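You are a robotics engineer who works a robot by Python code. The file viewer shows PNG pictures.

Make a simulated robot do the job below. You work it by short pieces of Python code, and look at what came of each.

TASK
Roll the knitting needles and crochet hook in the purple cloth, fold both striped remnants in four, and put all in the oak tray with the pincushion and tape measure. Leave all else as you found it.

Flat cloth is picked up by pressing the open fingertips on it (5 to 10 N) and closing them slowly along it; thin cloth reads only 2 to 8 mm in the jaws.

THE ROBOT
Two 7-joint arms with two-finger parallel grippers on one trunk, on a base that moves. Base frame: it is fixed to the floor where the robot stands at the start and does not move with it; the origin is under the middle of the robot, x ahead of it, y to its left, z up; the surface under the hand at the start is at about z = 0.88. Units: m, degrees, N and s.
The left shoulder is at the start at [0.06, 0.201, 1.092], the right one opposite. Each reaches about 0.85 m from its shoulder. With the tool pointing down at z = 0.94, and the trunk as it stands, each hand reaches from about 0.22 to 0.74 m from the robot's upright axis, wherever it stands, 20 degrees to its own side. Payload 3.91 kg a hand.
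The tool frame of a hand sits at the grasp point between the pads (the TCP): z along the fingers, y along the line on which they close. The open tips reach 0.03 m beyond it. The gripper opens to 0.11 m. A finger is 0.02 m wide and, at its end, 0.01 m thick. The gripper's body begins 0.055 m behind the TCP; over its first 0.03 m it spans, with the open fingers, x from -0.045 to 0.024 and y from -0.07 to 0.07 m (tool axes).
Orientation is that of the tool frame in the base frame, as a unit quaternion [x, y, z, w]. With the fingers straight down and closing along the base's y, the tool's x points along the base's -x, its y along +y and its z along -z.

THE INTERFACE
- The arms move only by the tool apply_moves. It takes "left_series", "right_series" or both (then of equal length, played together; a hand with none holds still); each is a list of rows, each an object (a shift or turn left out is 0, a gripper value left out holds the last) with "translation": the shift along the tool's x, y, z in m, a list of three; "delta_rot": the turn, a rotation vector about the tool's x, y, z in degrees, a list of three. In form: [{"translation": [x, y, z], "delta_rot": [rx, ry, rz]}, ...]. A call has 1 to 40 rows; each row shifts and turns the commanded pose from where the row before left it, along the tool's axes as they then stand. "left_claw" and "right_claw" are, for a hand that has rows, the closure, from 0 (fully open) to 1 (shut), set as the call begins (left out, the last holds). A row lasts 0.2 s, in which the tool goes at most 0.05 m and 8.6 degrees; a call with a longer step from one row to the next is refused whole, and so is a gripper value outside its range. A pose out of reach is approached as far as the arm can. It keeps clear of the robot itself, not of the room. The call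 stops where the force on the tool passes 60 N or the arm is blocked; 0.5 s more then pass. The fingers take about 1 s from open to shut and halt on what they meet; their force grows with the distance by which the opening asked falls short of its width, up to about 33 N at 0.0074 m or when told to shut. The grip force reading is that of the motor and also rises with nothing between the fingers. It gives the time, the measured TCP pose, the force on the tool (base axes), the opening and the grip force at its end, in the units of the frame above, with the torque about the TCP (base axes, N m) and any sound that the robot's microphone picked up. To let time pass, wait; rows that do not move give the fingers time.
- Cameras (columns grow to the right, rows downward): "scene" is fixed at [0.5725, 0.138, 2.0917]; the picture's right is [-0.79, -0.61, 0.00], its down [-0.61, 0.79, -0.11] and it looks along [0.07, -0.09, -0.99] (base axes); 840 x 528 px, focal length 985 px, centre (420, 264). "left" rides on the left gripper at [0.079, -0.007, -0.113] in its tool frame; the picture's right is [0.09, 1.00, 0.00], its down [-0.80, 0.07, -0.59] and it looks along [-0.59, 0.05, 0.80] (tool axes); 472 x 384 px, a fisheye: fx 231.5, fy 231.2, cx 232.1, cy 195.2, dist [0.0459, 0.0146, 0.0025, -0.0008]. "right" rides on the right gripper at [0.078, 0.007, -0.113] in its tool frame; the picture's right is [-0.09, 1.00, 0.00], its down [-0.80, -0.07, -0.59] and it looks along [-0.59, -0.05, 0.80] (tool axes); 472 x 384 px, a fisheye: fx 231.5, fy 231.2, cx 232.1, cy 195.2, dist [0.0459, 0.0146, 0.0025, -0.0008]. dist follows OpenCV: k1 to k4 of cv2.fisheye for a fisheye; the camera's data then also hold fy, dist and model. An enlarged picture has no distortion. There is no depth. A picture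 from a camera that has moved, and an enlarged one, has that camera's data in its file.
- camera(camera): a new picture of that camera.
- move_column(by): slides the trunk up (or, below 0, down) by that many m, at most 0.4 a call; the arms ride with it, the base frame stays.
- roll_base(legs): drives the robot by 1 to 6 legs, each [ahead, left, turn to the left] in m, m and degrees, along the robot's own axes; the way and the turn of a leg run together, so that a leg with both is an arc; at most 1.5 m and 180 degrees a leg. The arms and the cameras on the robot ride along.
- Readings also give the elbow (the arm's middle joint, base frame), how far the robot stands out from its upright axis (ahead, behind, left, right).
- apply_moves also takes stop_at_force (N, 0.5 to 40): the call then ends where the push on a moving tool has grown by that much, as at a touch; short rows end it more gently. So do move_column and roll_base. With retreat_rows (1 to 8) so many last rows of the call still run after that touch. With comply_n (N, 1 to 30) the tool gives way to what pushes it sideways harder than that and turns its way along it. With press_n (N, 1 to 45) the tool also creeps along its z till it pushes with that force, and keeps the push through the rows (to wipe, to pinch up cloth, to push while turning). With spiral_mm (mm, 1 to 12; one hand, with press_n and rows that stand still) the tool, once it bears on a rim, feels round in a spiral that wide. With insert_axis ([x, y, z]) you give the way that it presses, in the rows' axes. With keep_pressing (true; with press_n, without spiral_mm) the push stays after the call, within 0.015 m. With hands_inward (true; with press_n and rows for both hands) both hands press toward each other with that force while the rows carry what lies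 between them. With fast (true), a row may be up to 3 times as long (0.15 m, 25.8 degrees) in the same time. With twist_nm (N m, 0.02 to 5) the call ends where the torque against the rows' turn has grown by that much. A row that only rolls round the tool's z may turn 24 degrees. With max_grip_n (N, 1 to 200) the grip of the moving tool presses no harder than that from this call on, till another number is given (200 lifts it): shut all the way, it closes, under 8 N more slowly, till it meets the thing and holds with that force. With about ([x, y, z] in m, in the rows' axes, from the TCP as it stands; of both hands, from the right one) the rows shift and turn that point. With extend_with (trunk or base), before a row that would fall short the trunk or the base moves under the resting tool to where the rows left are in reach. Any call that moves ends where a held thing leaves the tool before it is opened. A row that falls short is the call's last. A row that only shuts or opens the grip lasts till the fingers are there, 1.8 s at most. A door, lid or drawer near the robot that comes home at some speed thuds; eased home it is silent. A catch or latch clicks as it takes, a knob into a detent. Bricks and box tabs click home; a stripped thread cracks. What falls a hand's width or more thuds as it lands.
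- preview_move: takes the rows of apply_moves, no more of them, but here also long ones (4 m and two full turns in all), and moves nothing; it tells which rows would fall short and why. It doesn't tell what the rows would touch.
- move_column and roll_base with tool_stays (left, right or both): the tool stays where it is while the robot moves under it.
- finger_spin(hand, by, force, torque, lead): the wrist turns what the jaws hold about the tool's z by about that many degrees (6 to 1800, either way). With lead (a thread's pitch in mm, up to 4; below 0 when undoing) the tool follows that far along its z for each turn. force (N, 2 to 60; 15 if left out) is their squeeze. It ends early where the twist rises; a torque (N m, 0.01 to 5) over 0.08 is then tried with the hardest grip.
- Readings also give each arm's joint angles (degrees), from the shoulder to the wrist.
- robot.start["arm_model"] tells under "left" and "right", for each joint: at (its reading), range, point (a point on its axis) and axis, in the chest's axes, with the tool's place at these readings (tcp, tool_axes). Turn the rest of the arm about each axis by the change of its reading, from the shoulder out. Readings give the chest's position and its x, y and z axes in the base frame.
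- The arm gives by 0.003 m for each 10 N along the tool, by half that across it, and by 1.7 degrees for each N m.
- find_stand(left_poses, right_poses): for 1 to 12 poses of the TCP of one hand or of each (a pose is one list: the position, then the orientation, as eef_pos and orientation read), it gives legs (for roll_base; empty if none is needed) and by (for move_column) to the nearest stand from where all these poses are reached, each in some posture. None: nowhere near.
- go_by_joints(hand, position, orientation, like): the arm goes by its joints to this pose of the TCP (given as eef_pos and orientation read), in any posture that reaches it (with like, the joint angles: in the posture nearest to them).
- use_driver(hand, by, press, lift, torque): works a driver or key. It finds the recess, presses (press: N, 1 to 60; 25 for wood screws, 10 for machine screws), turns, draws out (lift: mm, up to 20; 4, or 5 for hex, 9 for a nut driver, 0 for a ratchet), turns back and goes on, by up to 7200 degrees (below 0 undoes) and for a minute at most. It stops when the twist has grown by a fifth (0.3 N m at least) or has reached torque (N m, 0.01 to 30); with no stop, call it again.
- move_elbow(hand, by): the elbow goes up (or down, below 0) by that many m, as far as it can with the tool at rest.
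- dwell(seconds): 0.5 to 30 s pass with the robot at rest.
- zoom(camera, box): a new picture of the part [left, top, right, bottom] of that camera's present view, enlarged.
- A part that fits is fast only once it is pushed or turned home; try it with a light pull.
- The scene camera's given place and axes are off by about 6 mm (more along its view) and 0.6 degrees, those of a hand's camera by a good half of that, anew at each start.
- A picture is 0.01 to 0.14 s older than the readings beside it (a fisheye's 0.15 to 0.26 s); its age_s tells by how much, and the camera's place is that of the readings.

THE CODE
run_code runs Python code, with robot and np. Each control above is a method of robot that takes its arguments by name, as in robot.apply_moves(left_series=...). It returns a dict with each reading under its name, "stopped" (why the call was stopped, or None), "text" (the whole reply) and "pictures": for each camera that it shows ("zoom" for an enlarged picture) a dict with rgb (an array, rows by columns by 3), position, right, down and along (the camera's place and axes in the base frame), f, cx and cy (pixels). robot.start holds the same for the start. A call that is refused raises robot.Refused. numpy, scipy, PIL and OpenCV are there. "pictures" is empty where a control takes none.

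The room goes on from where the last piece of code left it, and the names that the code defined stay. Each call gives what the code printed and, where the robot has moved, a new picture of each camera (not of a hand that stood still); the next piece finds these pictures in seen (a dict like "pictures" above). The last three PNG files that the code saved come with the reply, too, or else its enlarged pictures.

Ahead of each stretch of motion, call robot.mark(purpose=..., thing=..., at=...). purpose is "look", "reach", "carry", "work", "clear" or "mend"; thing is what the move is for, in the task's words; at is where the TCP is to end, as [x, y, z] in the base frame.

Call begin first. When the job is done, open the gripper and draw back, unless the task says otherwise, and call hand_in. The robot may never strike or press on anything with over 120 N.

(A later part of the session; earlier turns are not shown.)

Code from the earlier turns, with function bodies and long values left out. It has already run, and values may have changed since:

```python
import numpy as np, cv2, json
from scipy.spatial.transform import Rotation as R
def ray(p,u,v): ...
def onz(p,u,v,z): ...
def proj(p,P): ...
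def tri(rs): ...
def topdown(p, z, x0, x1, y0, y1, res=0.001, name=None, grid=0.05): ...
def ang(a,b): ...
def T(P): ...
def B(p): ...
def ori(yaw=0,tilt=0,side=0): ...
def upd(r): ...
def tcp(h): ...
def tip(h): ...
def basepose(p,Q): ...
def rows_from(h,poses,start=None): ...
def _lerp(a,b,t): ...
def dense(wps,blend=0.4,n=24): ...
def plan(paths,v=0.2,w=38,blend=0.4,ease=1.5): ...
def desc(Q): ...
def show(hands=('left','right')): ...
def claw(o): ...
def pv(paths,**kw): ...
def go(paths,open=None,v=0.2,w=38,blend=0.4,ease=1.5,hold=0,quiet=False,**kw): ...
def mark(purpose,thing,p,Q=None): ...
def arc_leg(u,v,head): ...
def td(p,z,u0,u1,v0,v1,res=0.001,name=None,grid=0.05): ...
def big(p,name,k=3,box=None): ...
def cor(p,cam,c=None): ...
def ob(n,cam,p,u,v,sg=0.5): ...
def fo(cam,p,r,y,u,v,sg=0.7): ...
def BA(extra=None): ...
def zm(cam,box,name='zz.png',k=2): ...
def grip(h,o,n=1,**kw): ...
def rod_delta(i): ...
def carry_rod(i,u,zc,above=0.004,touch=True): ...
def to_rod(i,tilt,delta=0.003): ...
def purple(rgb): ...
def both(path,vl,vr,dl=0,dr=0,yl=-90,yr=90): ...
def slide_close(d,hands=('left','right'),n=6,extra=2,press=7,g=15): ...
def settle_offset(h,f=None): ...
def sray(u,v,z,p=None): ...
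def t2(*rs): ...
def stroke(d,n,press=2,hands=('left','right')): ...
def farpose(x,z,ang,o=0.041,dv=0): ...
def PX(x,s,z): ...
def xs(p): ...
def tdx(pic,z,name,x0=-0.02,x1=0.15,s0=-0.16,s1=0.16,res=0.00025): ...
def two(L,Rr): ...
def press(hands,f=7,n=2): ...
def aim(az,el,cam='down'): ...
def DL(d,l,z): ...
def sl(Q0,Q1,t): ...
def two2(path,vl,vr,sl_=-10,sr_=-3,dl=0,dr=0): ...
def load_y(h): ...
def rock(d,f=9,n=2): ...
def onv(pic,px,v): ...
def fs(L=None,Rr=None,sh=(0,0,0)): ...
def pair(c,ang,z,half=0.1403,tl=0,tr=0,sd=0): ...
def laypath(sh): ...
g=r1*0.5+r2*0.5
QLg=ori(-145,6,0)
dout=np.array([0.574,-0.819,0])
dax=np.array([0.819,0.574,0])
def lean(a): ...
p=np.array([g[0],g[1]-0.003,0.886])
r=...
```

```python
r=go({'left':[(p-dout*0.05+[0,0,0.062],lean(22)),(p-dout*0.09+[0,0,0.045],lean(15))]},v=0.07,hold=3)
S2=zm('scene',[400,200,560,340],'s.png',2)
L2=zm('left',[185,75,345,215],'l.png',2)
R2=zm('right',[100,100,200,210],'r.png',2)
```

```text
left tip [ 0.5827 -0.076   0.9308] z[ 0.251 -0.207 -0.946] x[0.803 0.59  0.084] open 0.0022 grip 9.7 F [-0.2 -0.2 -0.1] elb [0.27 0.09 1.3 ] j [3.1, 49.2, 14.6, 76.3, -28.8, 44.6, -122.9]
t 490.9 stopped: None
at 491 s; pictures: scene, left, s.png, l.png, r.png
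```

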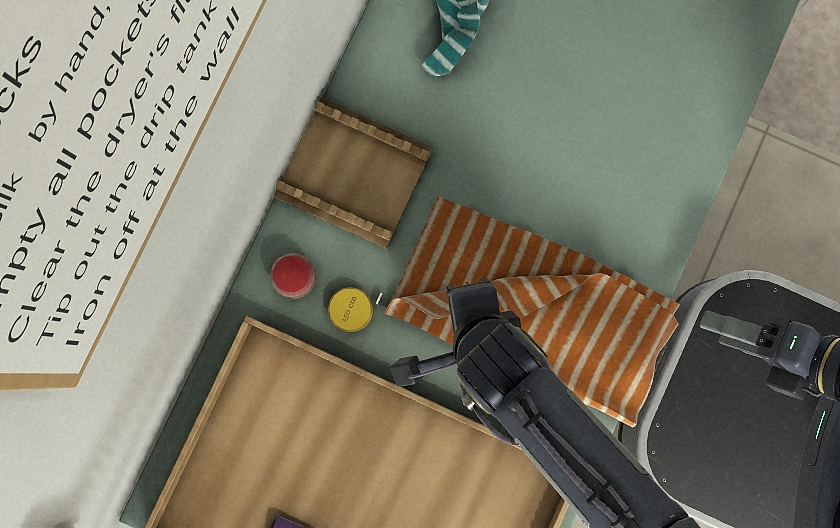

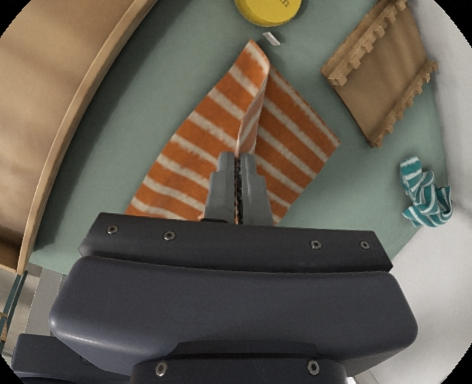

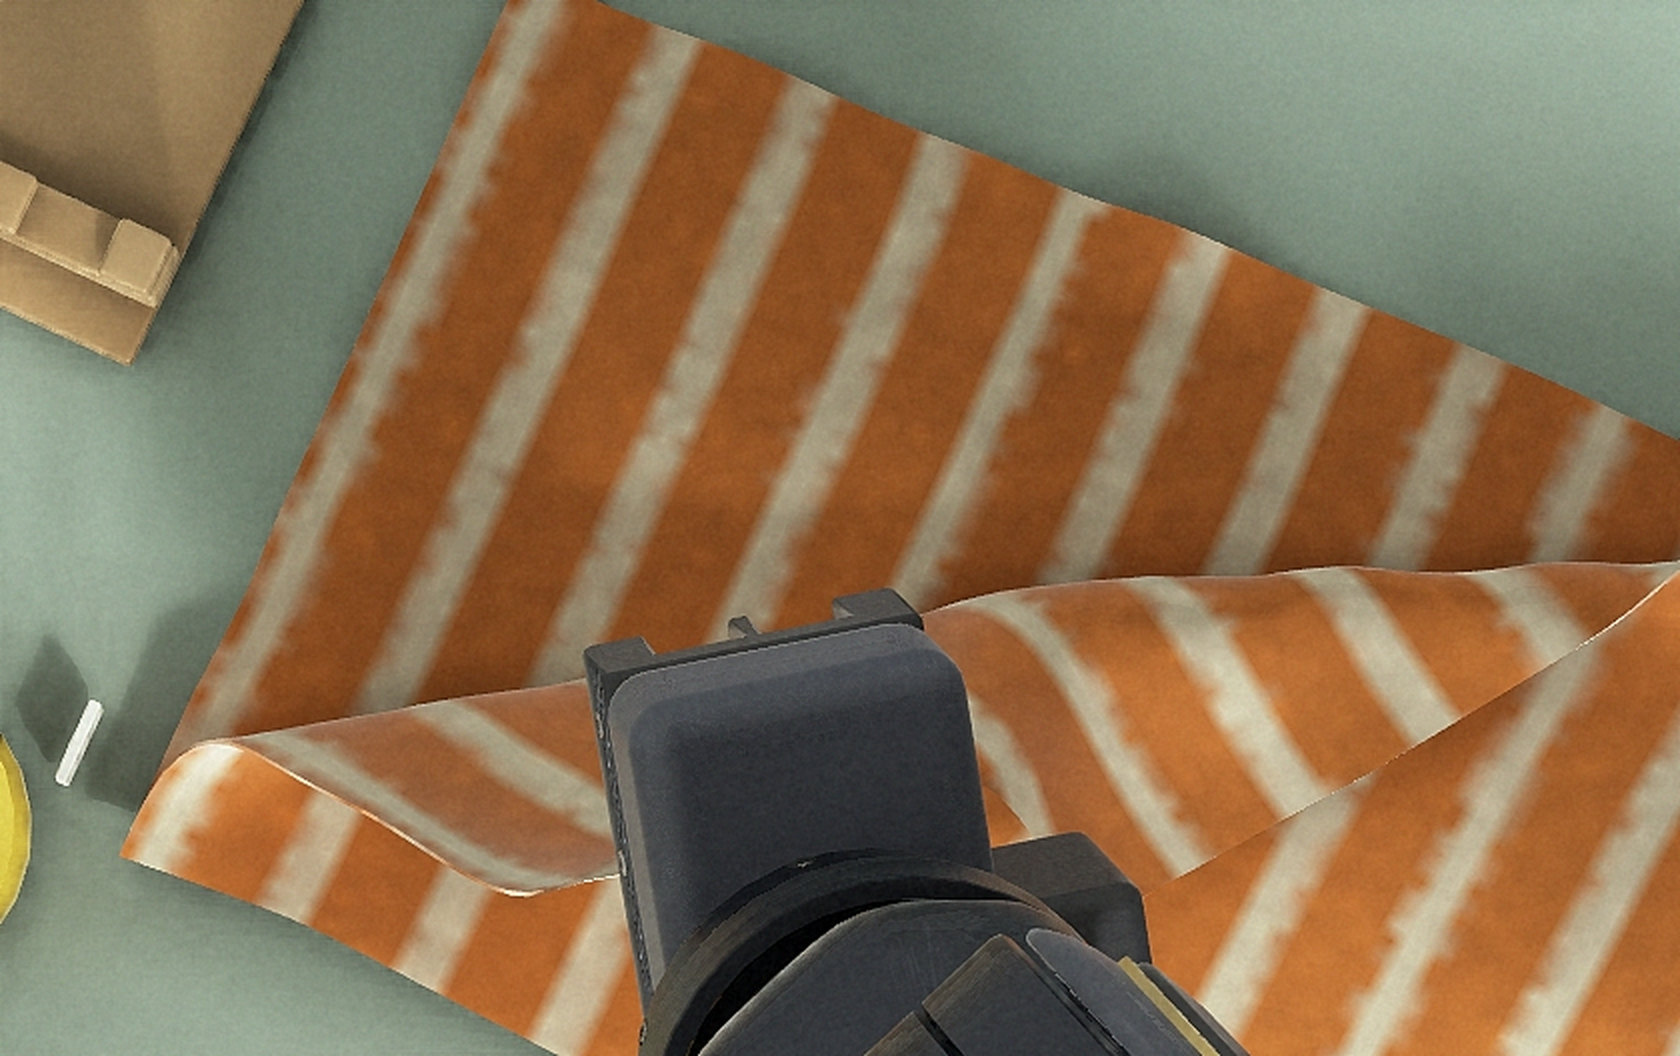

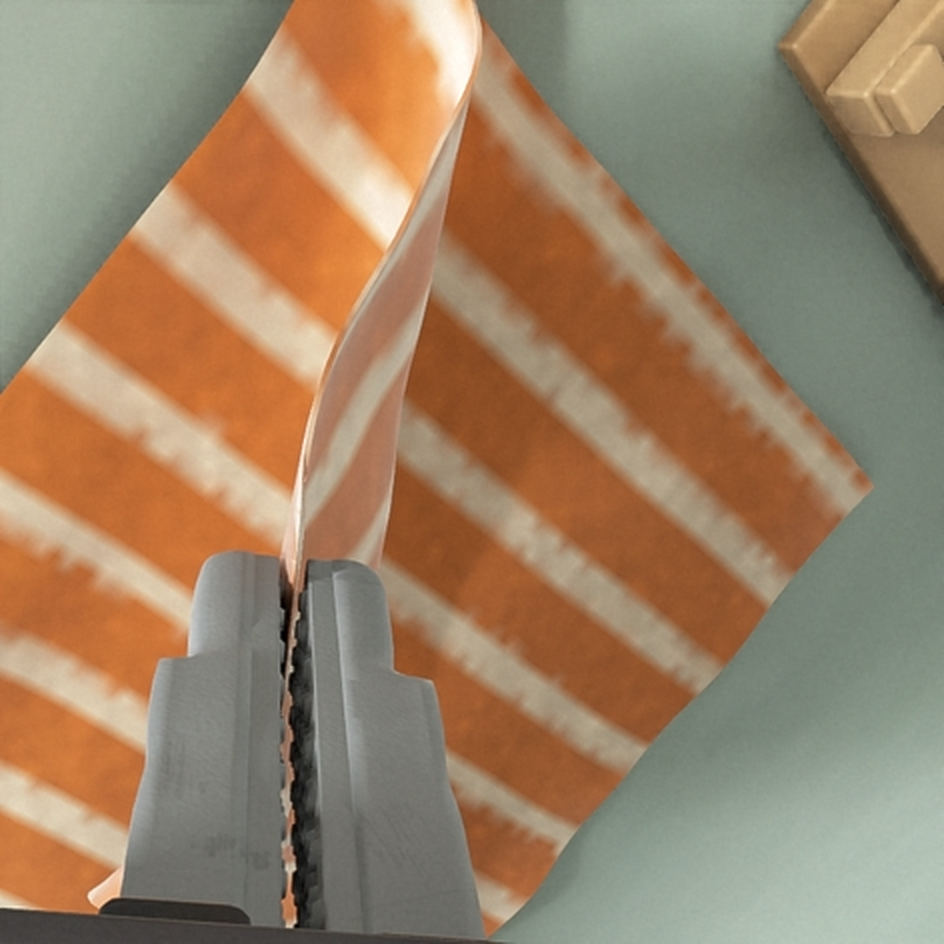

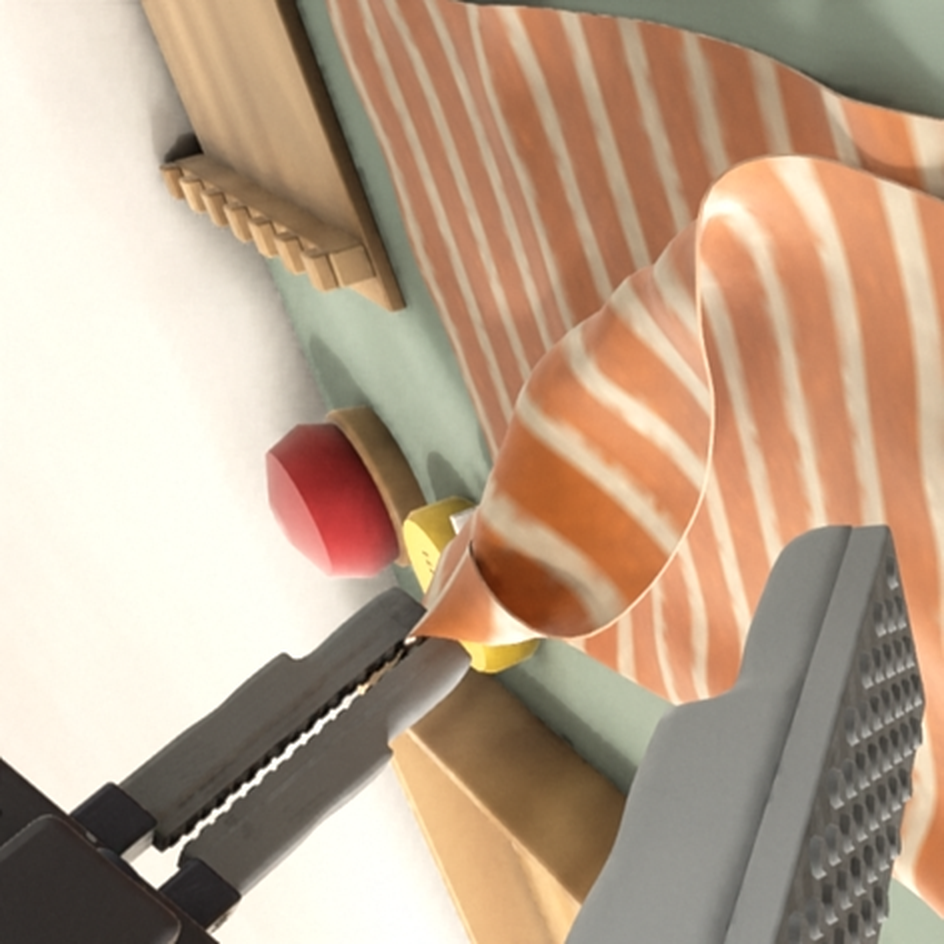

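```python
R3=zm('right',[138,155,178,195],'r.png',2)
L3=zm('left',[218,115,268,165],'l.png',2)
```

```text
at 491 s; pictures: r.png, l.png
```

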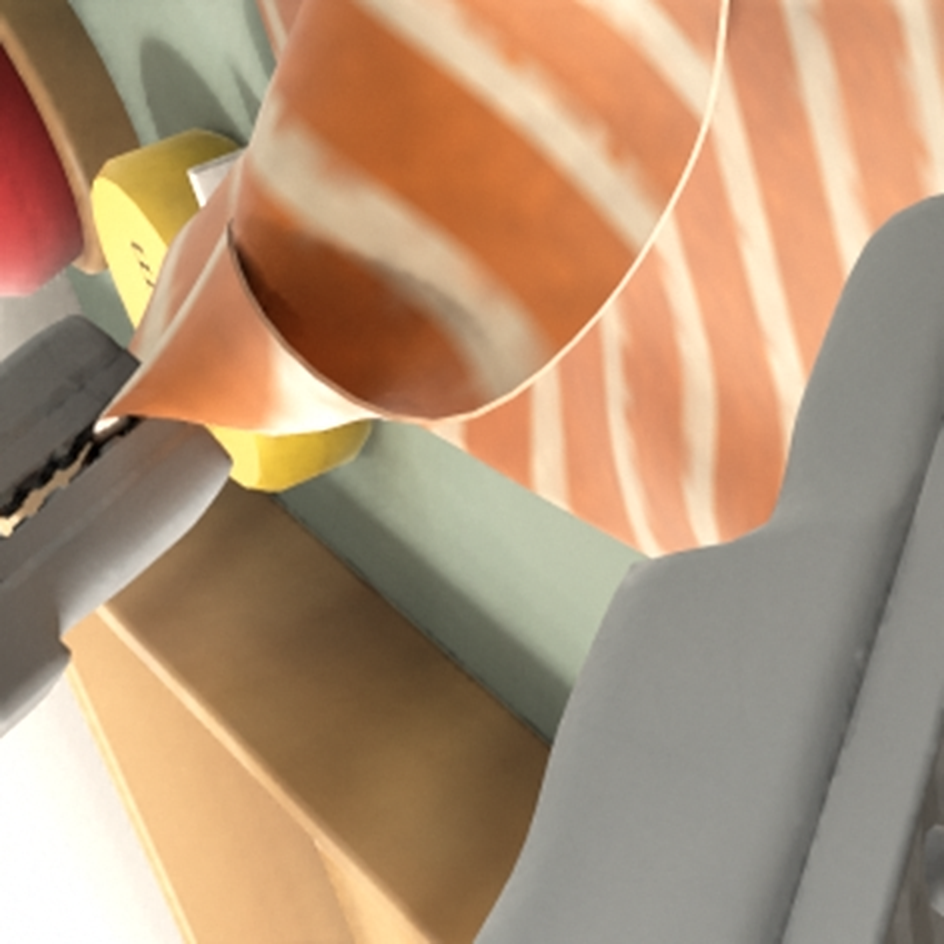

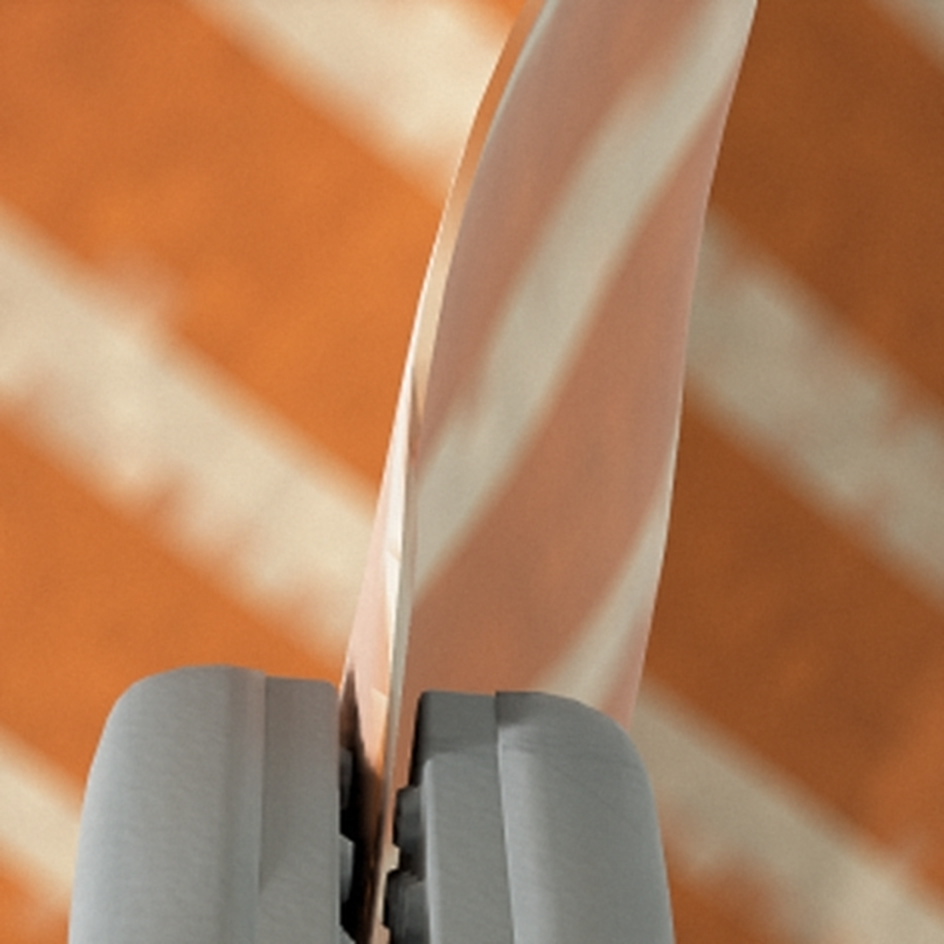

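```python
pc=p.copy()
r=go({'left':[(pc-dout*0.095+[0,0,0.022],lean(25)),(pc-dout*0.098+[0,0,0.008],lean(30))]},v=0.05,quiet=True)
r=grip('left',0.013,n=1,max_grip_n=30)
r=go({'left':[(pc-dout*0.112+[0,0,0.03],lean(25)),(pc-dout*0.085+[0,0,0.045],lean(0))]},v=0.08,hold=2)
L2=zm('left',[165,75,315,215],'l.png',2)
R2=zm('right',[125,120,205,215],'r.png',2)
```

```text
left tip [ 0.5774 -0.0696  0.8937] z[ 0.385 -0.403 -0.831] x[0.792 0.607 0.073] open 0.0132 grip 0.0 F [-0.3 -0.2  0. ] elb [0.26 0.15 1.27] j [17.7, 50.4, 23.2, 87.3, -25.5, 24.0, -132.2]
t 493.5 stopped: None
left tip [ 0.5844 -0.0814  0.9313] z[ 0.108  0.001 -0.994] x[0.815 0.572 0.089] open 0.0132 grip 0.0 F [-0.3  0.1 -0.2] elb [0.29 0.04 1.28] j [-6.2, 56.0, 9.4, 63.3, -32.7, 62.7, -119.1]
t 495.2 stopped: None
at 495 s; pictures: scene, left, l.png, r.png
```

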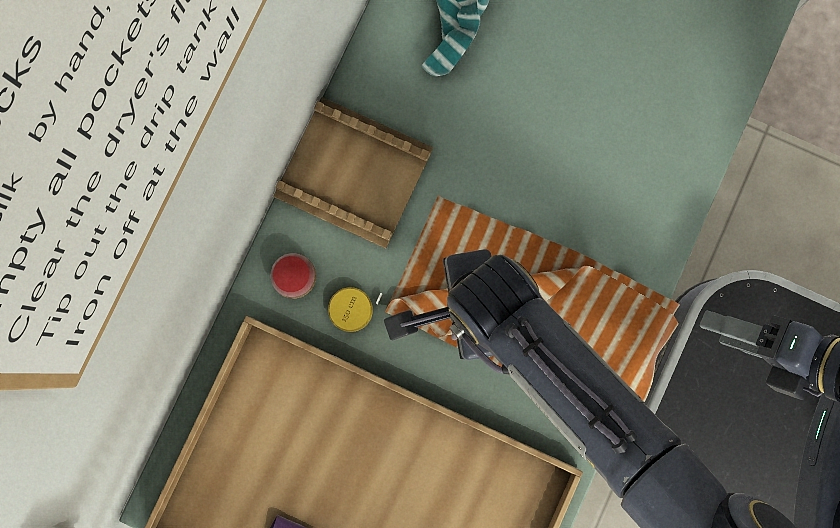

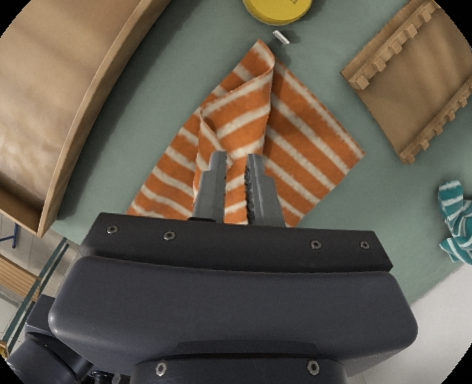

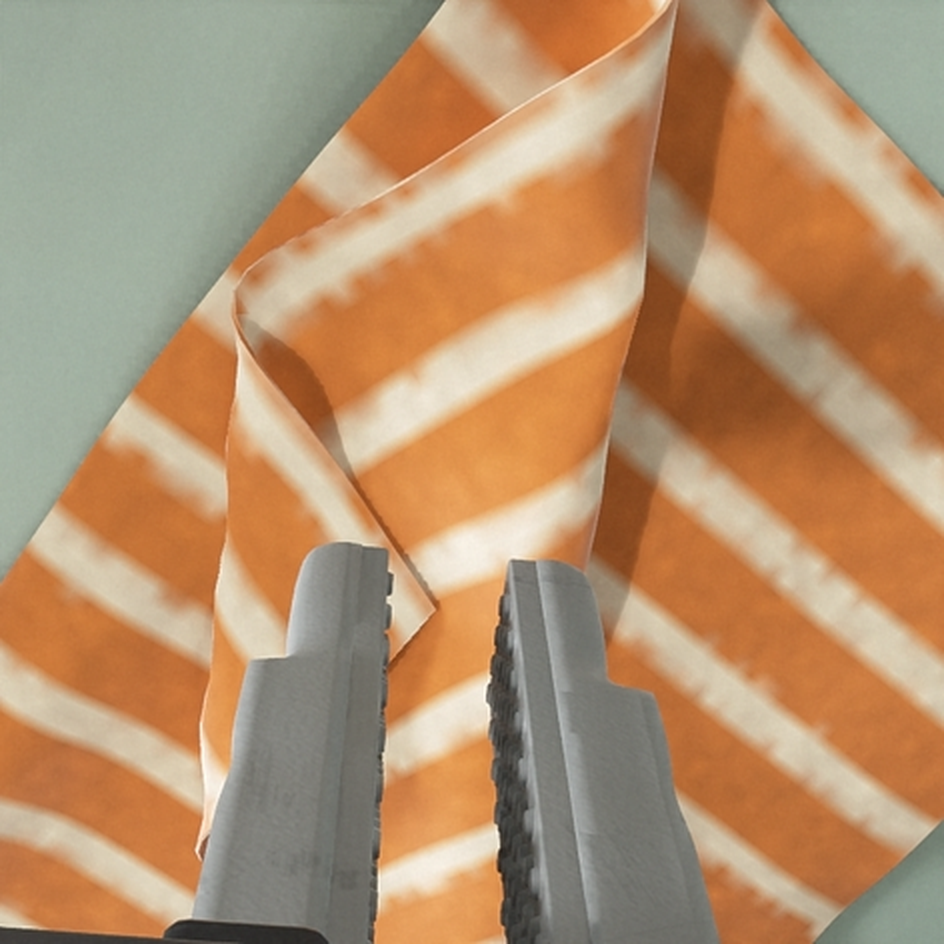

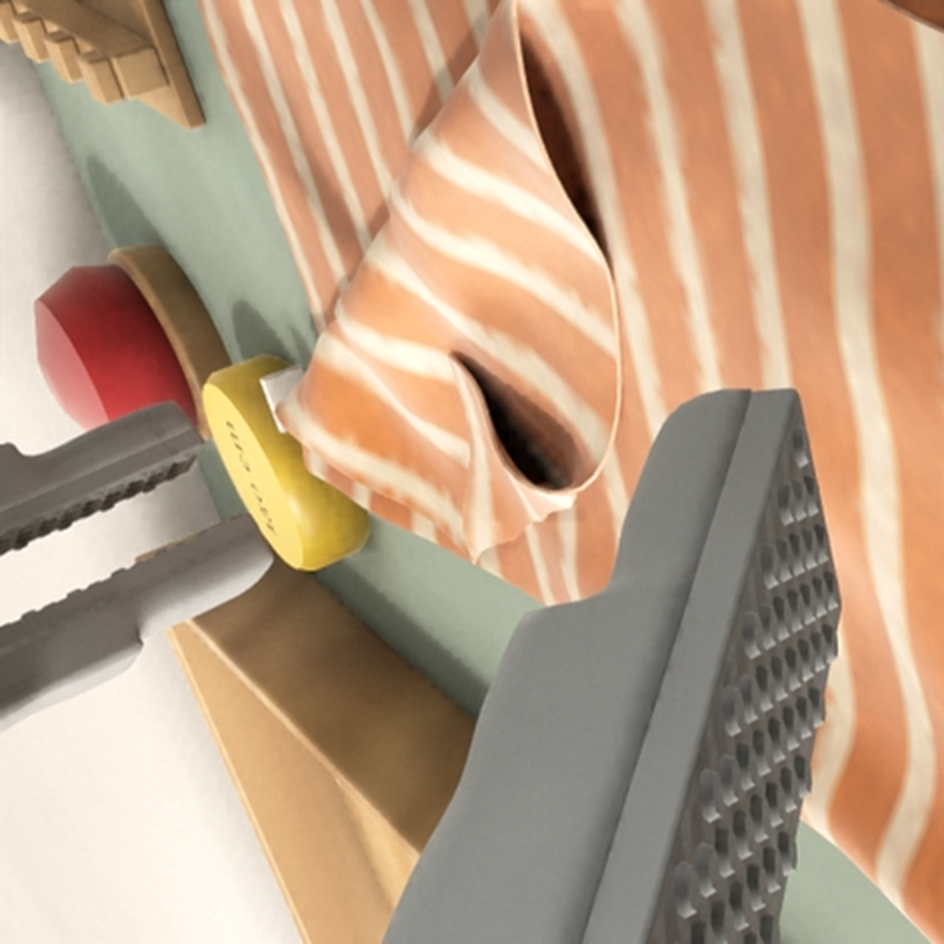

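```python
Lk=cor(L2,'left');Rk=cor(R2,'right')
tp,e=t2(ray(Lk,437/2,607/2),ray(Rk,455/2,352/2));print(tp,e)
A,e=t2(ray(Lk,236/2,300/2),ray(Rk,478/2,560/2));print(A,e)
def OA(P): return np.round([(P-pc)@dout,(P-pc)@dax,P[2]],4)
print('tip',OA(tp),'A',OA(A))
for px,z in (((205,730),0.90),((225,520),0.895),((590,550),0.895),((640,300),0.895)): print(px,OA(T(onz(Lk,px[0]/2,px[1]/2,z))))
```

```text
[ 0.5725 -0.0954  0.8835] [0.0026, 0.0026]
[ 0.5911 -0.0415  0.8856] [0.0025, 0.0025]
tip [-0.08   -0.0188  0.8835] A [-0.1135  0.0274  0.8856]
(205, 730) [-0.1143 -0.0354  0.9   ]
(225, 520) [-0.1118 -0.0023  0.895 ]
(590, 550) [-0.0562 -0.0036  0.895 ]
(640, 300) [-0.0549  0.0332  0.895 ]
at 495 s; pictures: none, as the robot has not moved
```

```python
QLg=ori(-145,2,0)
c=pc-dout*0.0795-dax*0.017
r=go({'left':[(np.r_[c[:2],0.905],lean(-2)),(np.r_[c[:2],0.8815],lean(-2))]},v=0.05,quiet=True)
r=press(['left'],f=11)
y,F=load_y('left');print(y@dout,F)
L2=zm('left',[185,95,295,205],'l.png',2)
```

```text
left tip [ 0.5745 -0.0944  0.882 ] z[ 0.02   0.024 -1.   ] x[0.82  0.571 0.03 ] open 0.0134 grip 0.0 F [-1.7  0.7 11. ] elb [0.31 0.02 1.25] j [-6.5, 63.0, 8.7, 59.7, -32.5, 64.6, -118.4]
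t 497.7 stopped: None
-0.0068249999999999995 11.0
at 498 s; pictures: scene, left, l.png
```

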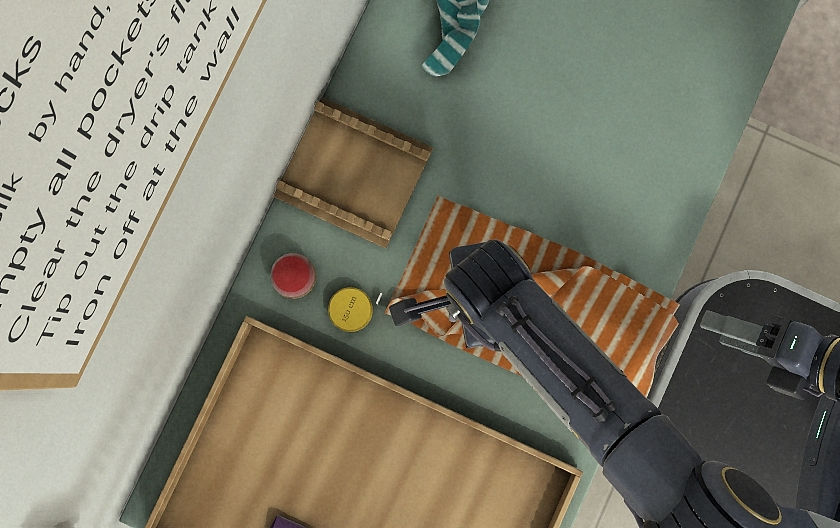

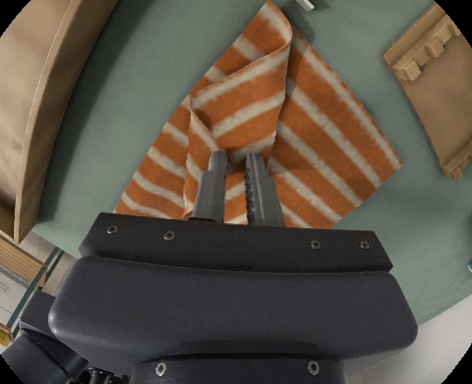

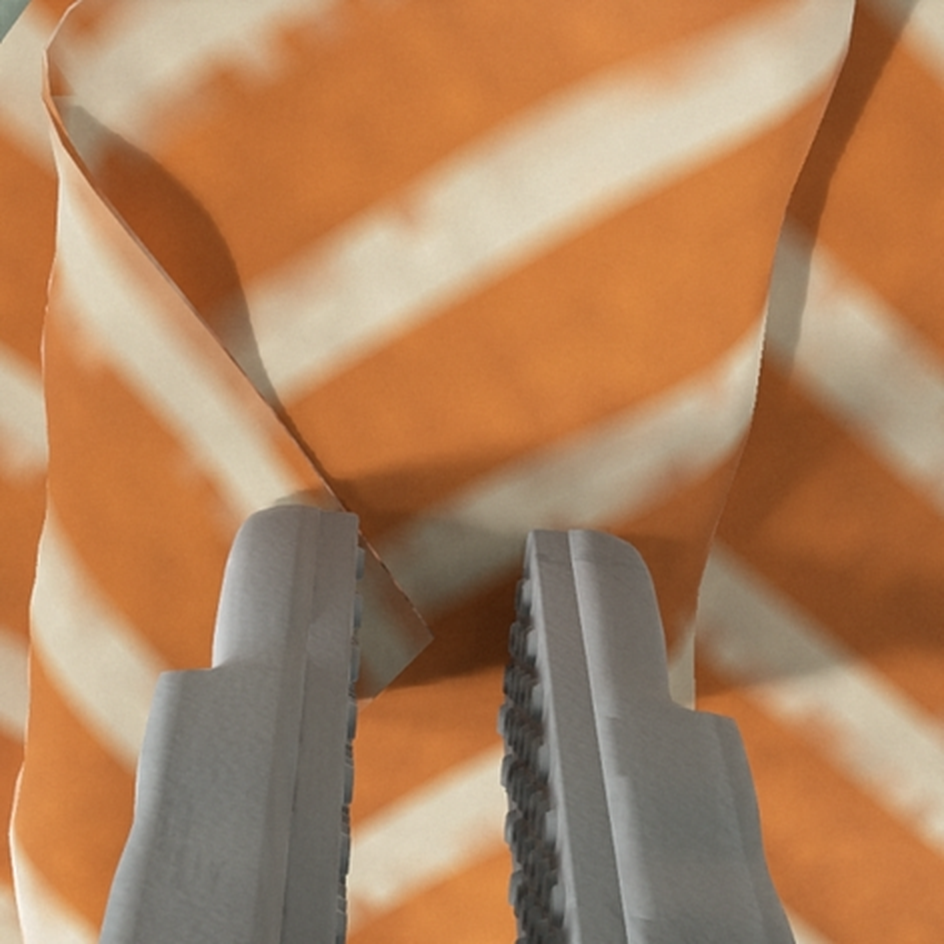

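```python
p0,Q0=tip('left')
rows=rows_from('left',[(p0-dout*0.026*k/3,Q0) for k in range(1,4)])+[dict(translation=[0,0,0])]*2
r=upd(robot.apply_moves(left_series=rows,left_claw=claw(0.065),press_n=11,max_grip_n=30));show(['left']);print(load_y('left'))
L2=zm('left',[130,70,330,230],'l.png',2)
R2=zm('right',[125,120,205,215],'r.png',2)
```

```text
left tip [ 0.56   -0.0733  0.8821] z[ 0.015  0.025 -1.   ] x[0.822 0.569 0.027] open 0.0641 grip 0.0 F [-1.1  0.6 10.8] elb [0.31 0.04 1.26] j [-4.7, 59.6, 8.4, 65.4, -32.9, 62.2, -118.7]
t 498.9 stopped: None
(array([ 0.0037, -0.0053, -0.0001]), 10.8)
at 500 s; pictures: scene, left, l.png, r.png
```

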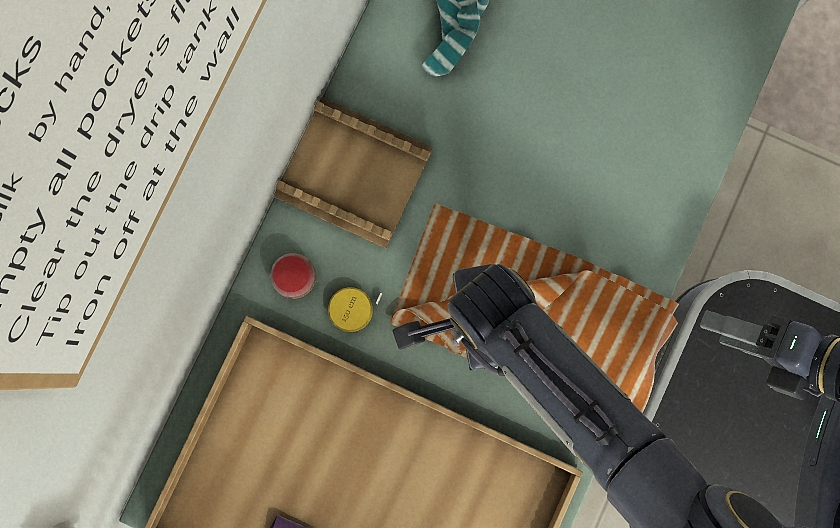

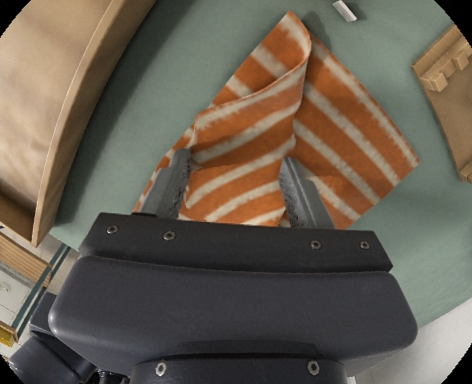

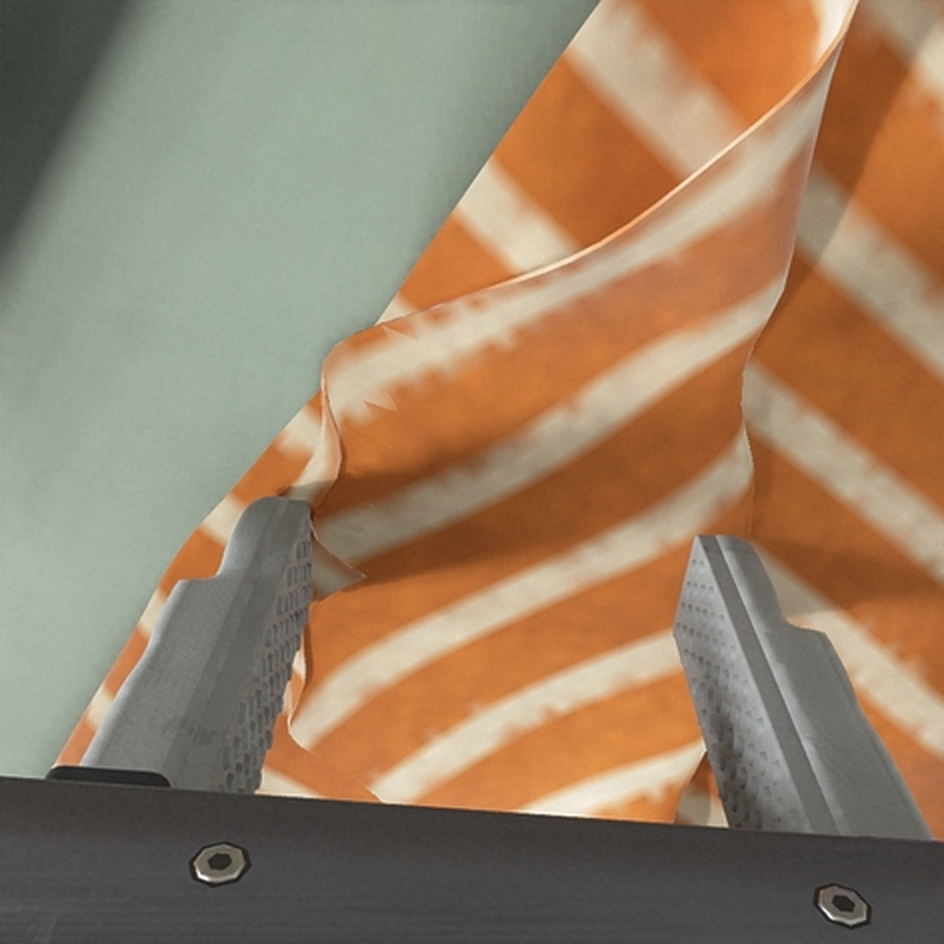

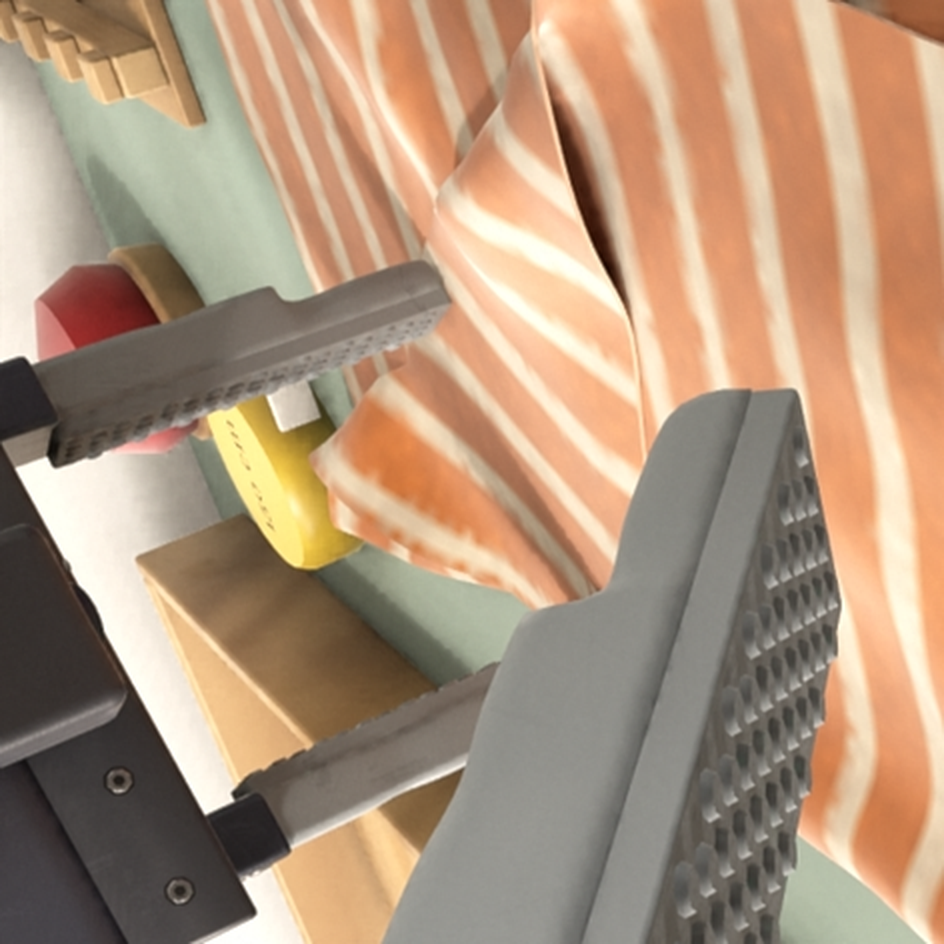

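```python
p0,Q0=tip('left')
r=go({'left':[(p0+[0,0,0.02],lean(0)),(p0-dout*0.015+[0,0,0.04],lean(0))]},v=0.07,hold=3)
L2=zm('left',[150,70,310,220],'l.png',2)
R2=zm('right',[125,130,215,230],'r.png',2)
```

```text
left tip [ 0.5509 -0.0604  0.9174] z[ 0.028  0.004 -1.   ] x[0.817 0.576 0.025] open 0.0648 grip 0.1 F [-0.1  0.  -0.5] elb [0.29 0.06 1.29] j [-3.5, 53.5, 9.6, 69.4, -31.7, 63.1, -119.5]
t 501.2 stopped: None
at 501 s; pictures: scene, left, l.png, r.png
```

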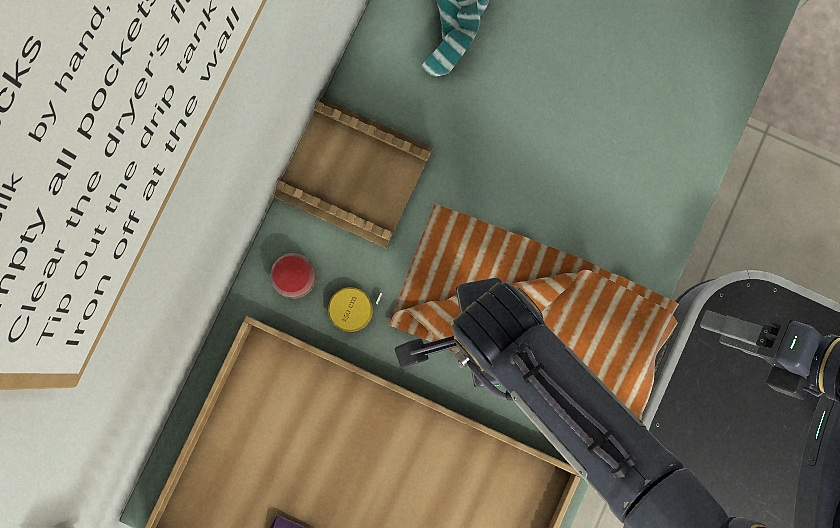

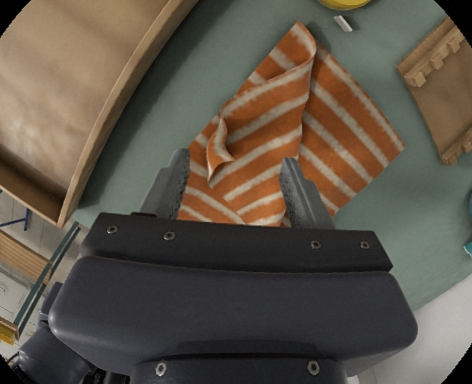

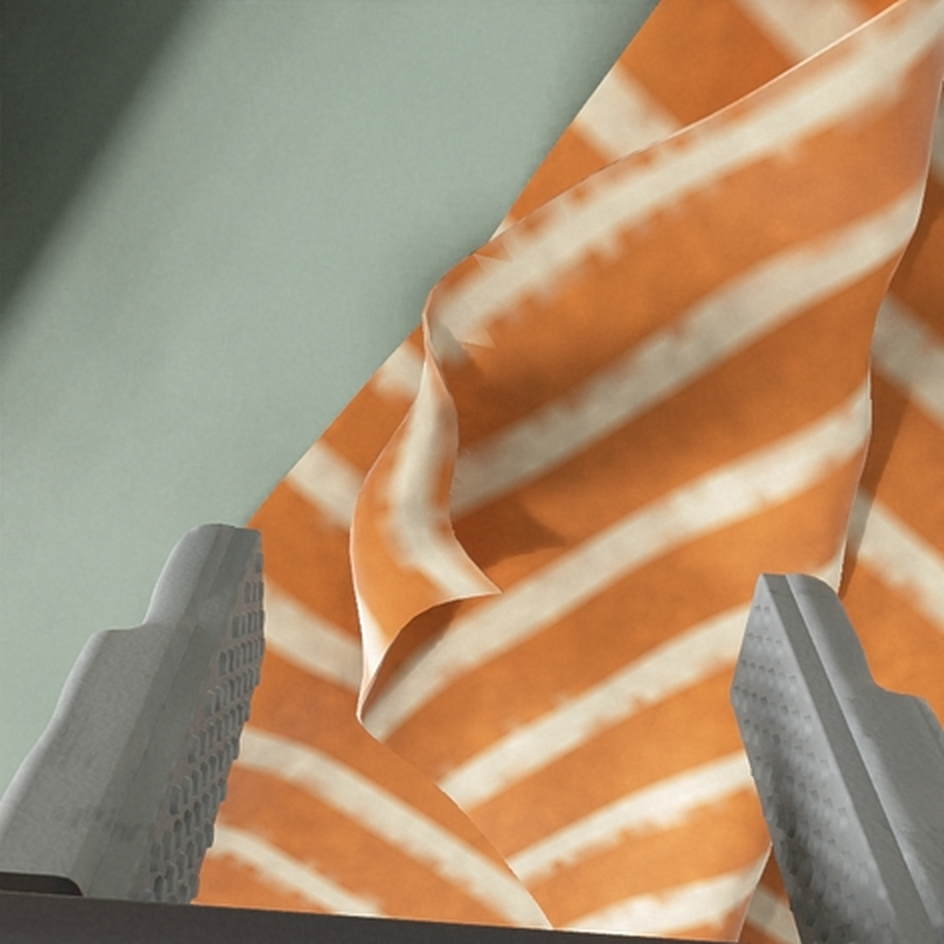

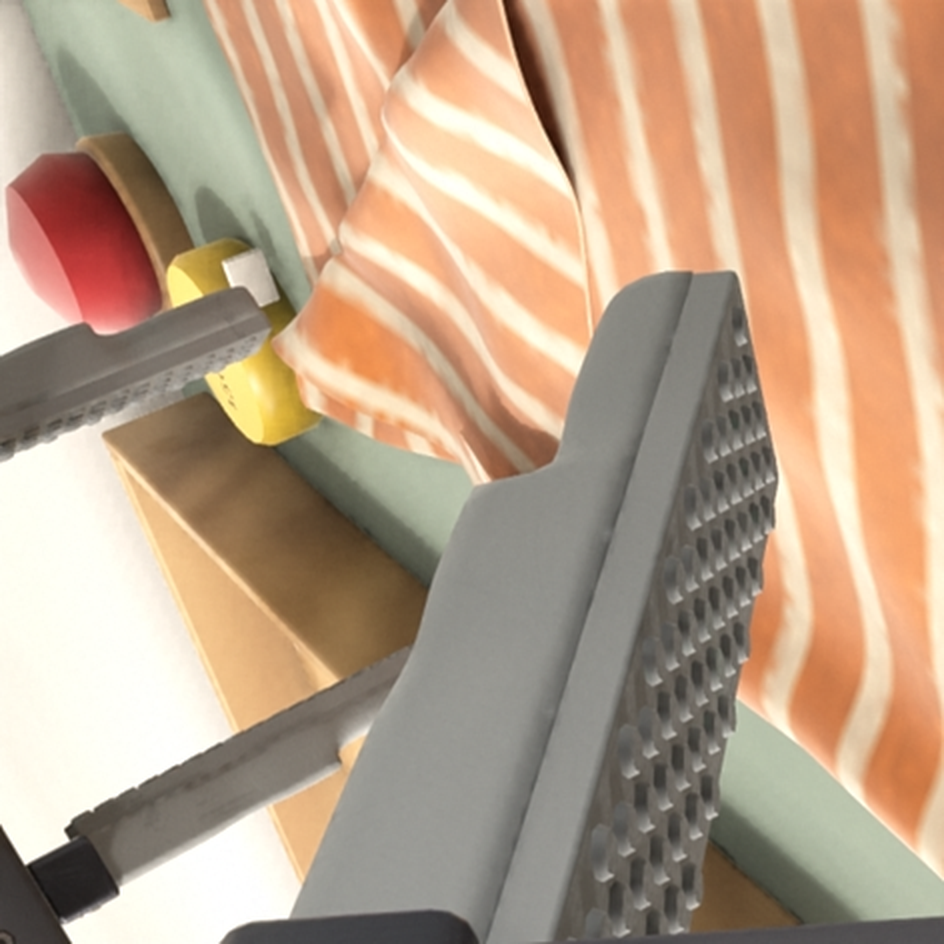

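```python
Lk=cor(L2,'left')
for n,px,z in (('tip',(500,593),0.888),('tip',(500,593),0.894),('tip',(500,593),0.90),('crease',(352,540),0.886),('B',(360,715),0.884),('A',(425,330),0.886),('shadow tip',(565,545),0.883)): print(n,OA(T(onz(Lk,px[0]/2,px[1]/2,z))))
L3=zm('left',[195,115,255,195],'l.png',2)
Sd=zm('scene',[370,170,700,440],'s.png',2)
```

```text
tip [-0.1179 -0.0276  0.888 ]
tip [-0.1184 -0.0246  0.894 ]
tip [-0.1188 -0.0216  0.9   ]
crease [-0.1422 -0.0215  0.886 ]
B [-0.1398 -0.0556  0.884 ]
A [-0.1328  0.012   0.886 ]
shadow tip [-0.1079 -0.0206  0.883 ]
at 501 s; pictures: l.png, s.png
```

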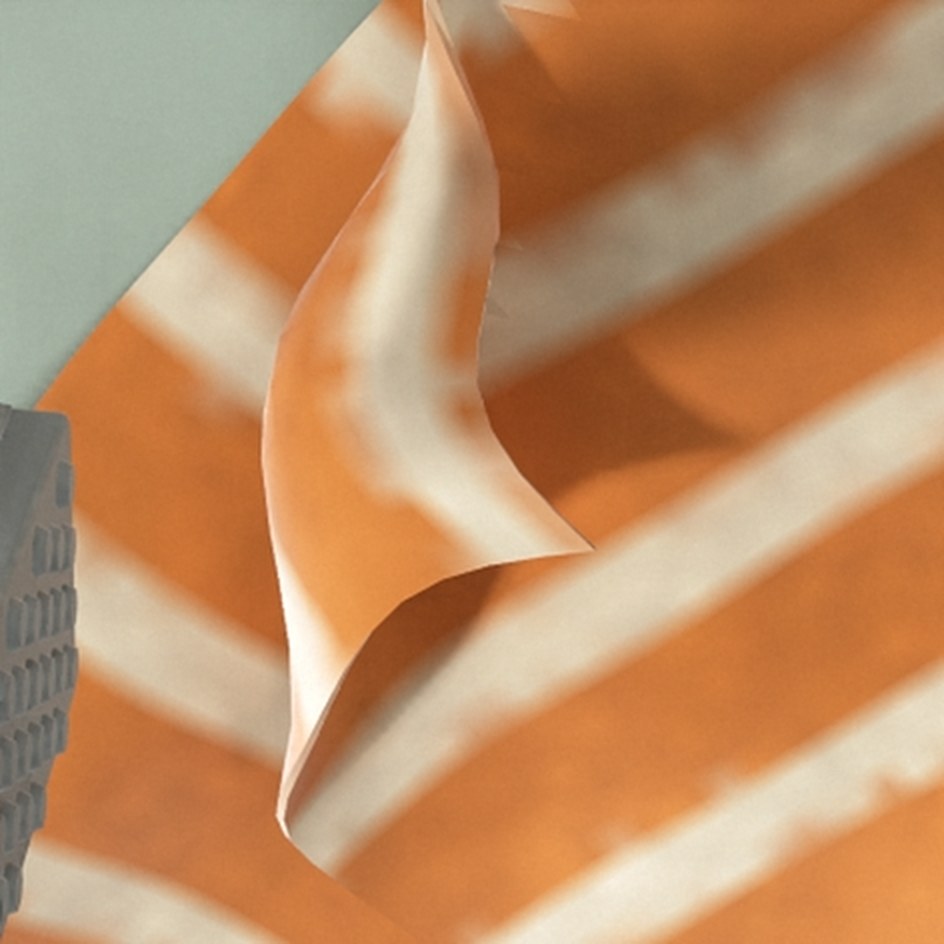

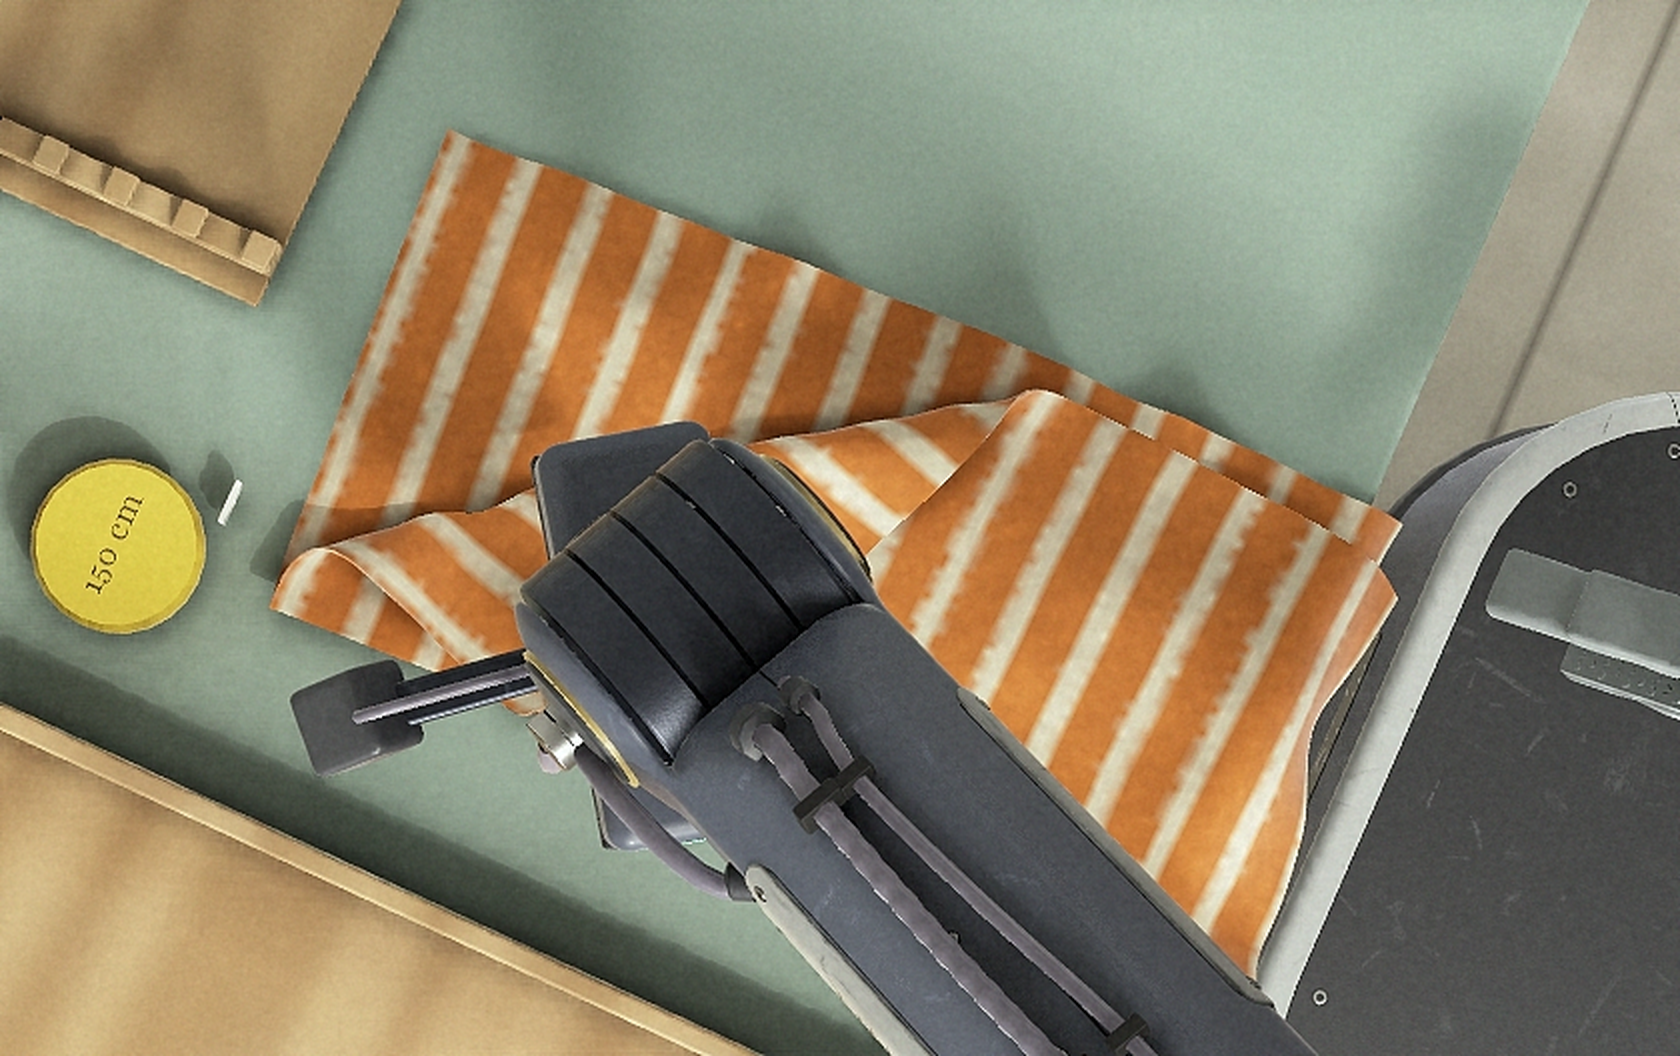

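```python
c=pc-dout*0.129-dax*0.023
r=go({'left':[(np.r_[c[:2],0.90],lean(0)),(np.r_[c[:2],0.8845],lean(0))]},v=0.05,open={'left':0.035},quiet=True)
p0,Q0=tip('left')
rows=rows_from('left',[(p0-dout*0.014*k/5,Q0) for k in range(1,6)])+[dict(translation=[0,0,0])]*3
r=upd(robot.apply_moves(left_series=rows,left_claw=claw(0.001),max_grip_n=10));show(['left'])
L2=zm('left',[190,100,290,200],'l.png',2)
```

```text
left tip [ 0.5329 -0.0461  0.8848] z[ 0.037 -0.003 -0.999] x[0.815 0.579 0.029] open 0.0073 grip 0.1 F [-0.2  0.  -0.1] elb [0.28 0.07 1.29] j [-1.1, 52.8, 8.6, 76.6, -33.2, 55.7, -118.5]
t 504.7 stopped: None
at 505 s; pictures: scene, left, l.png
```

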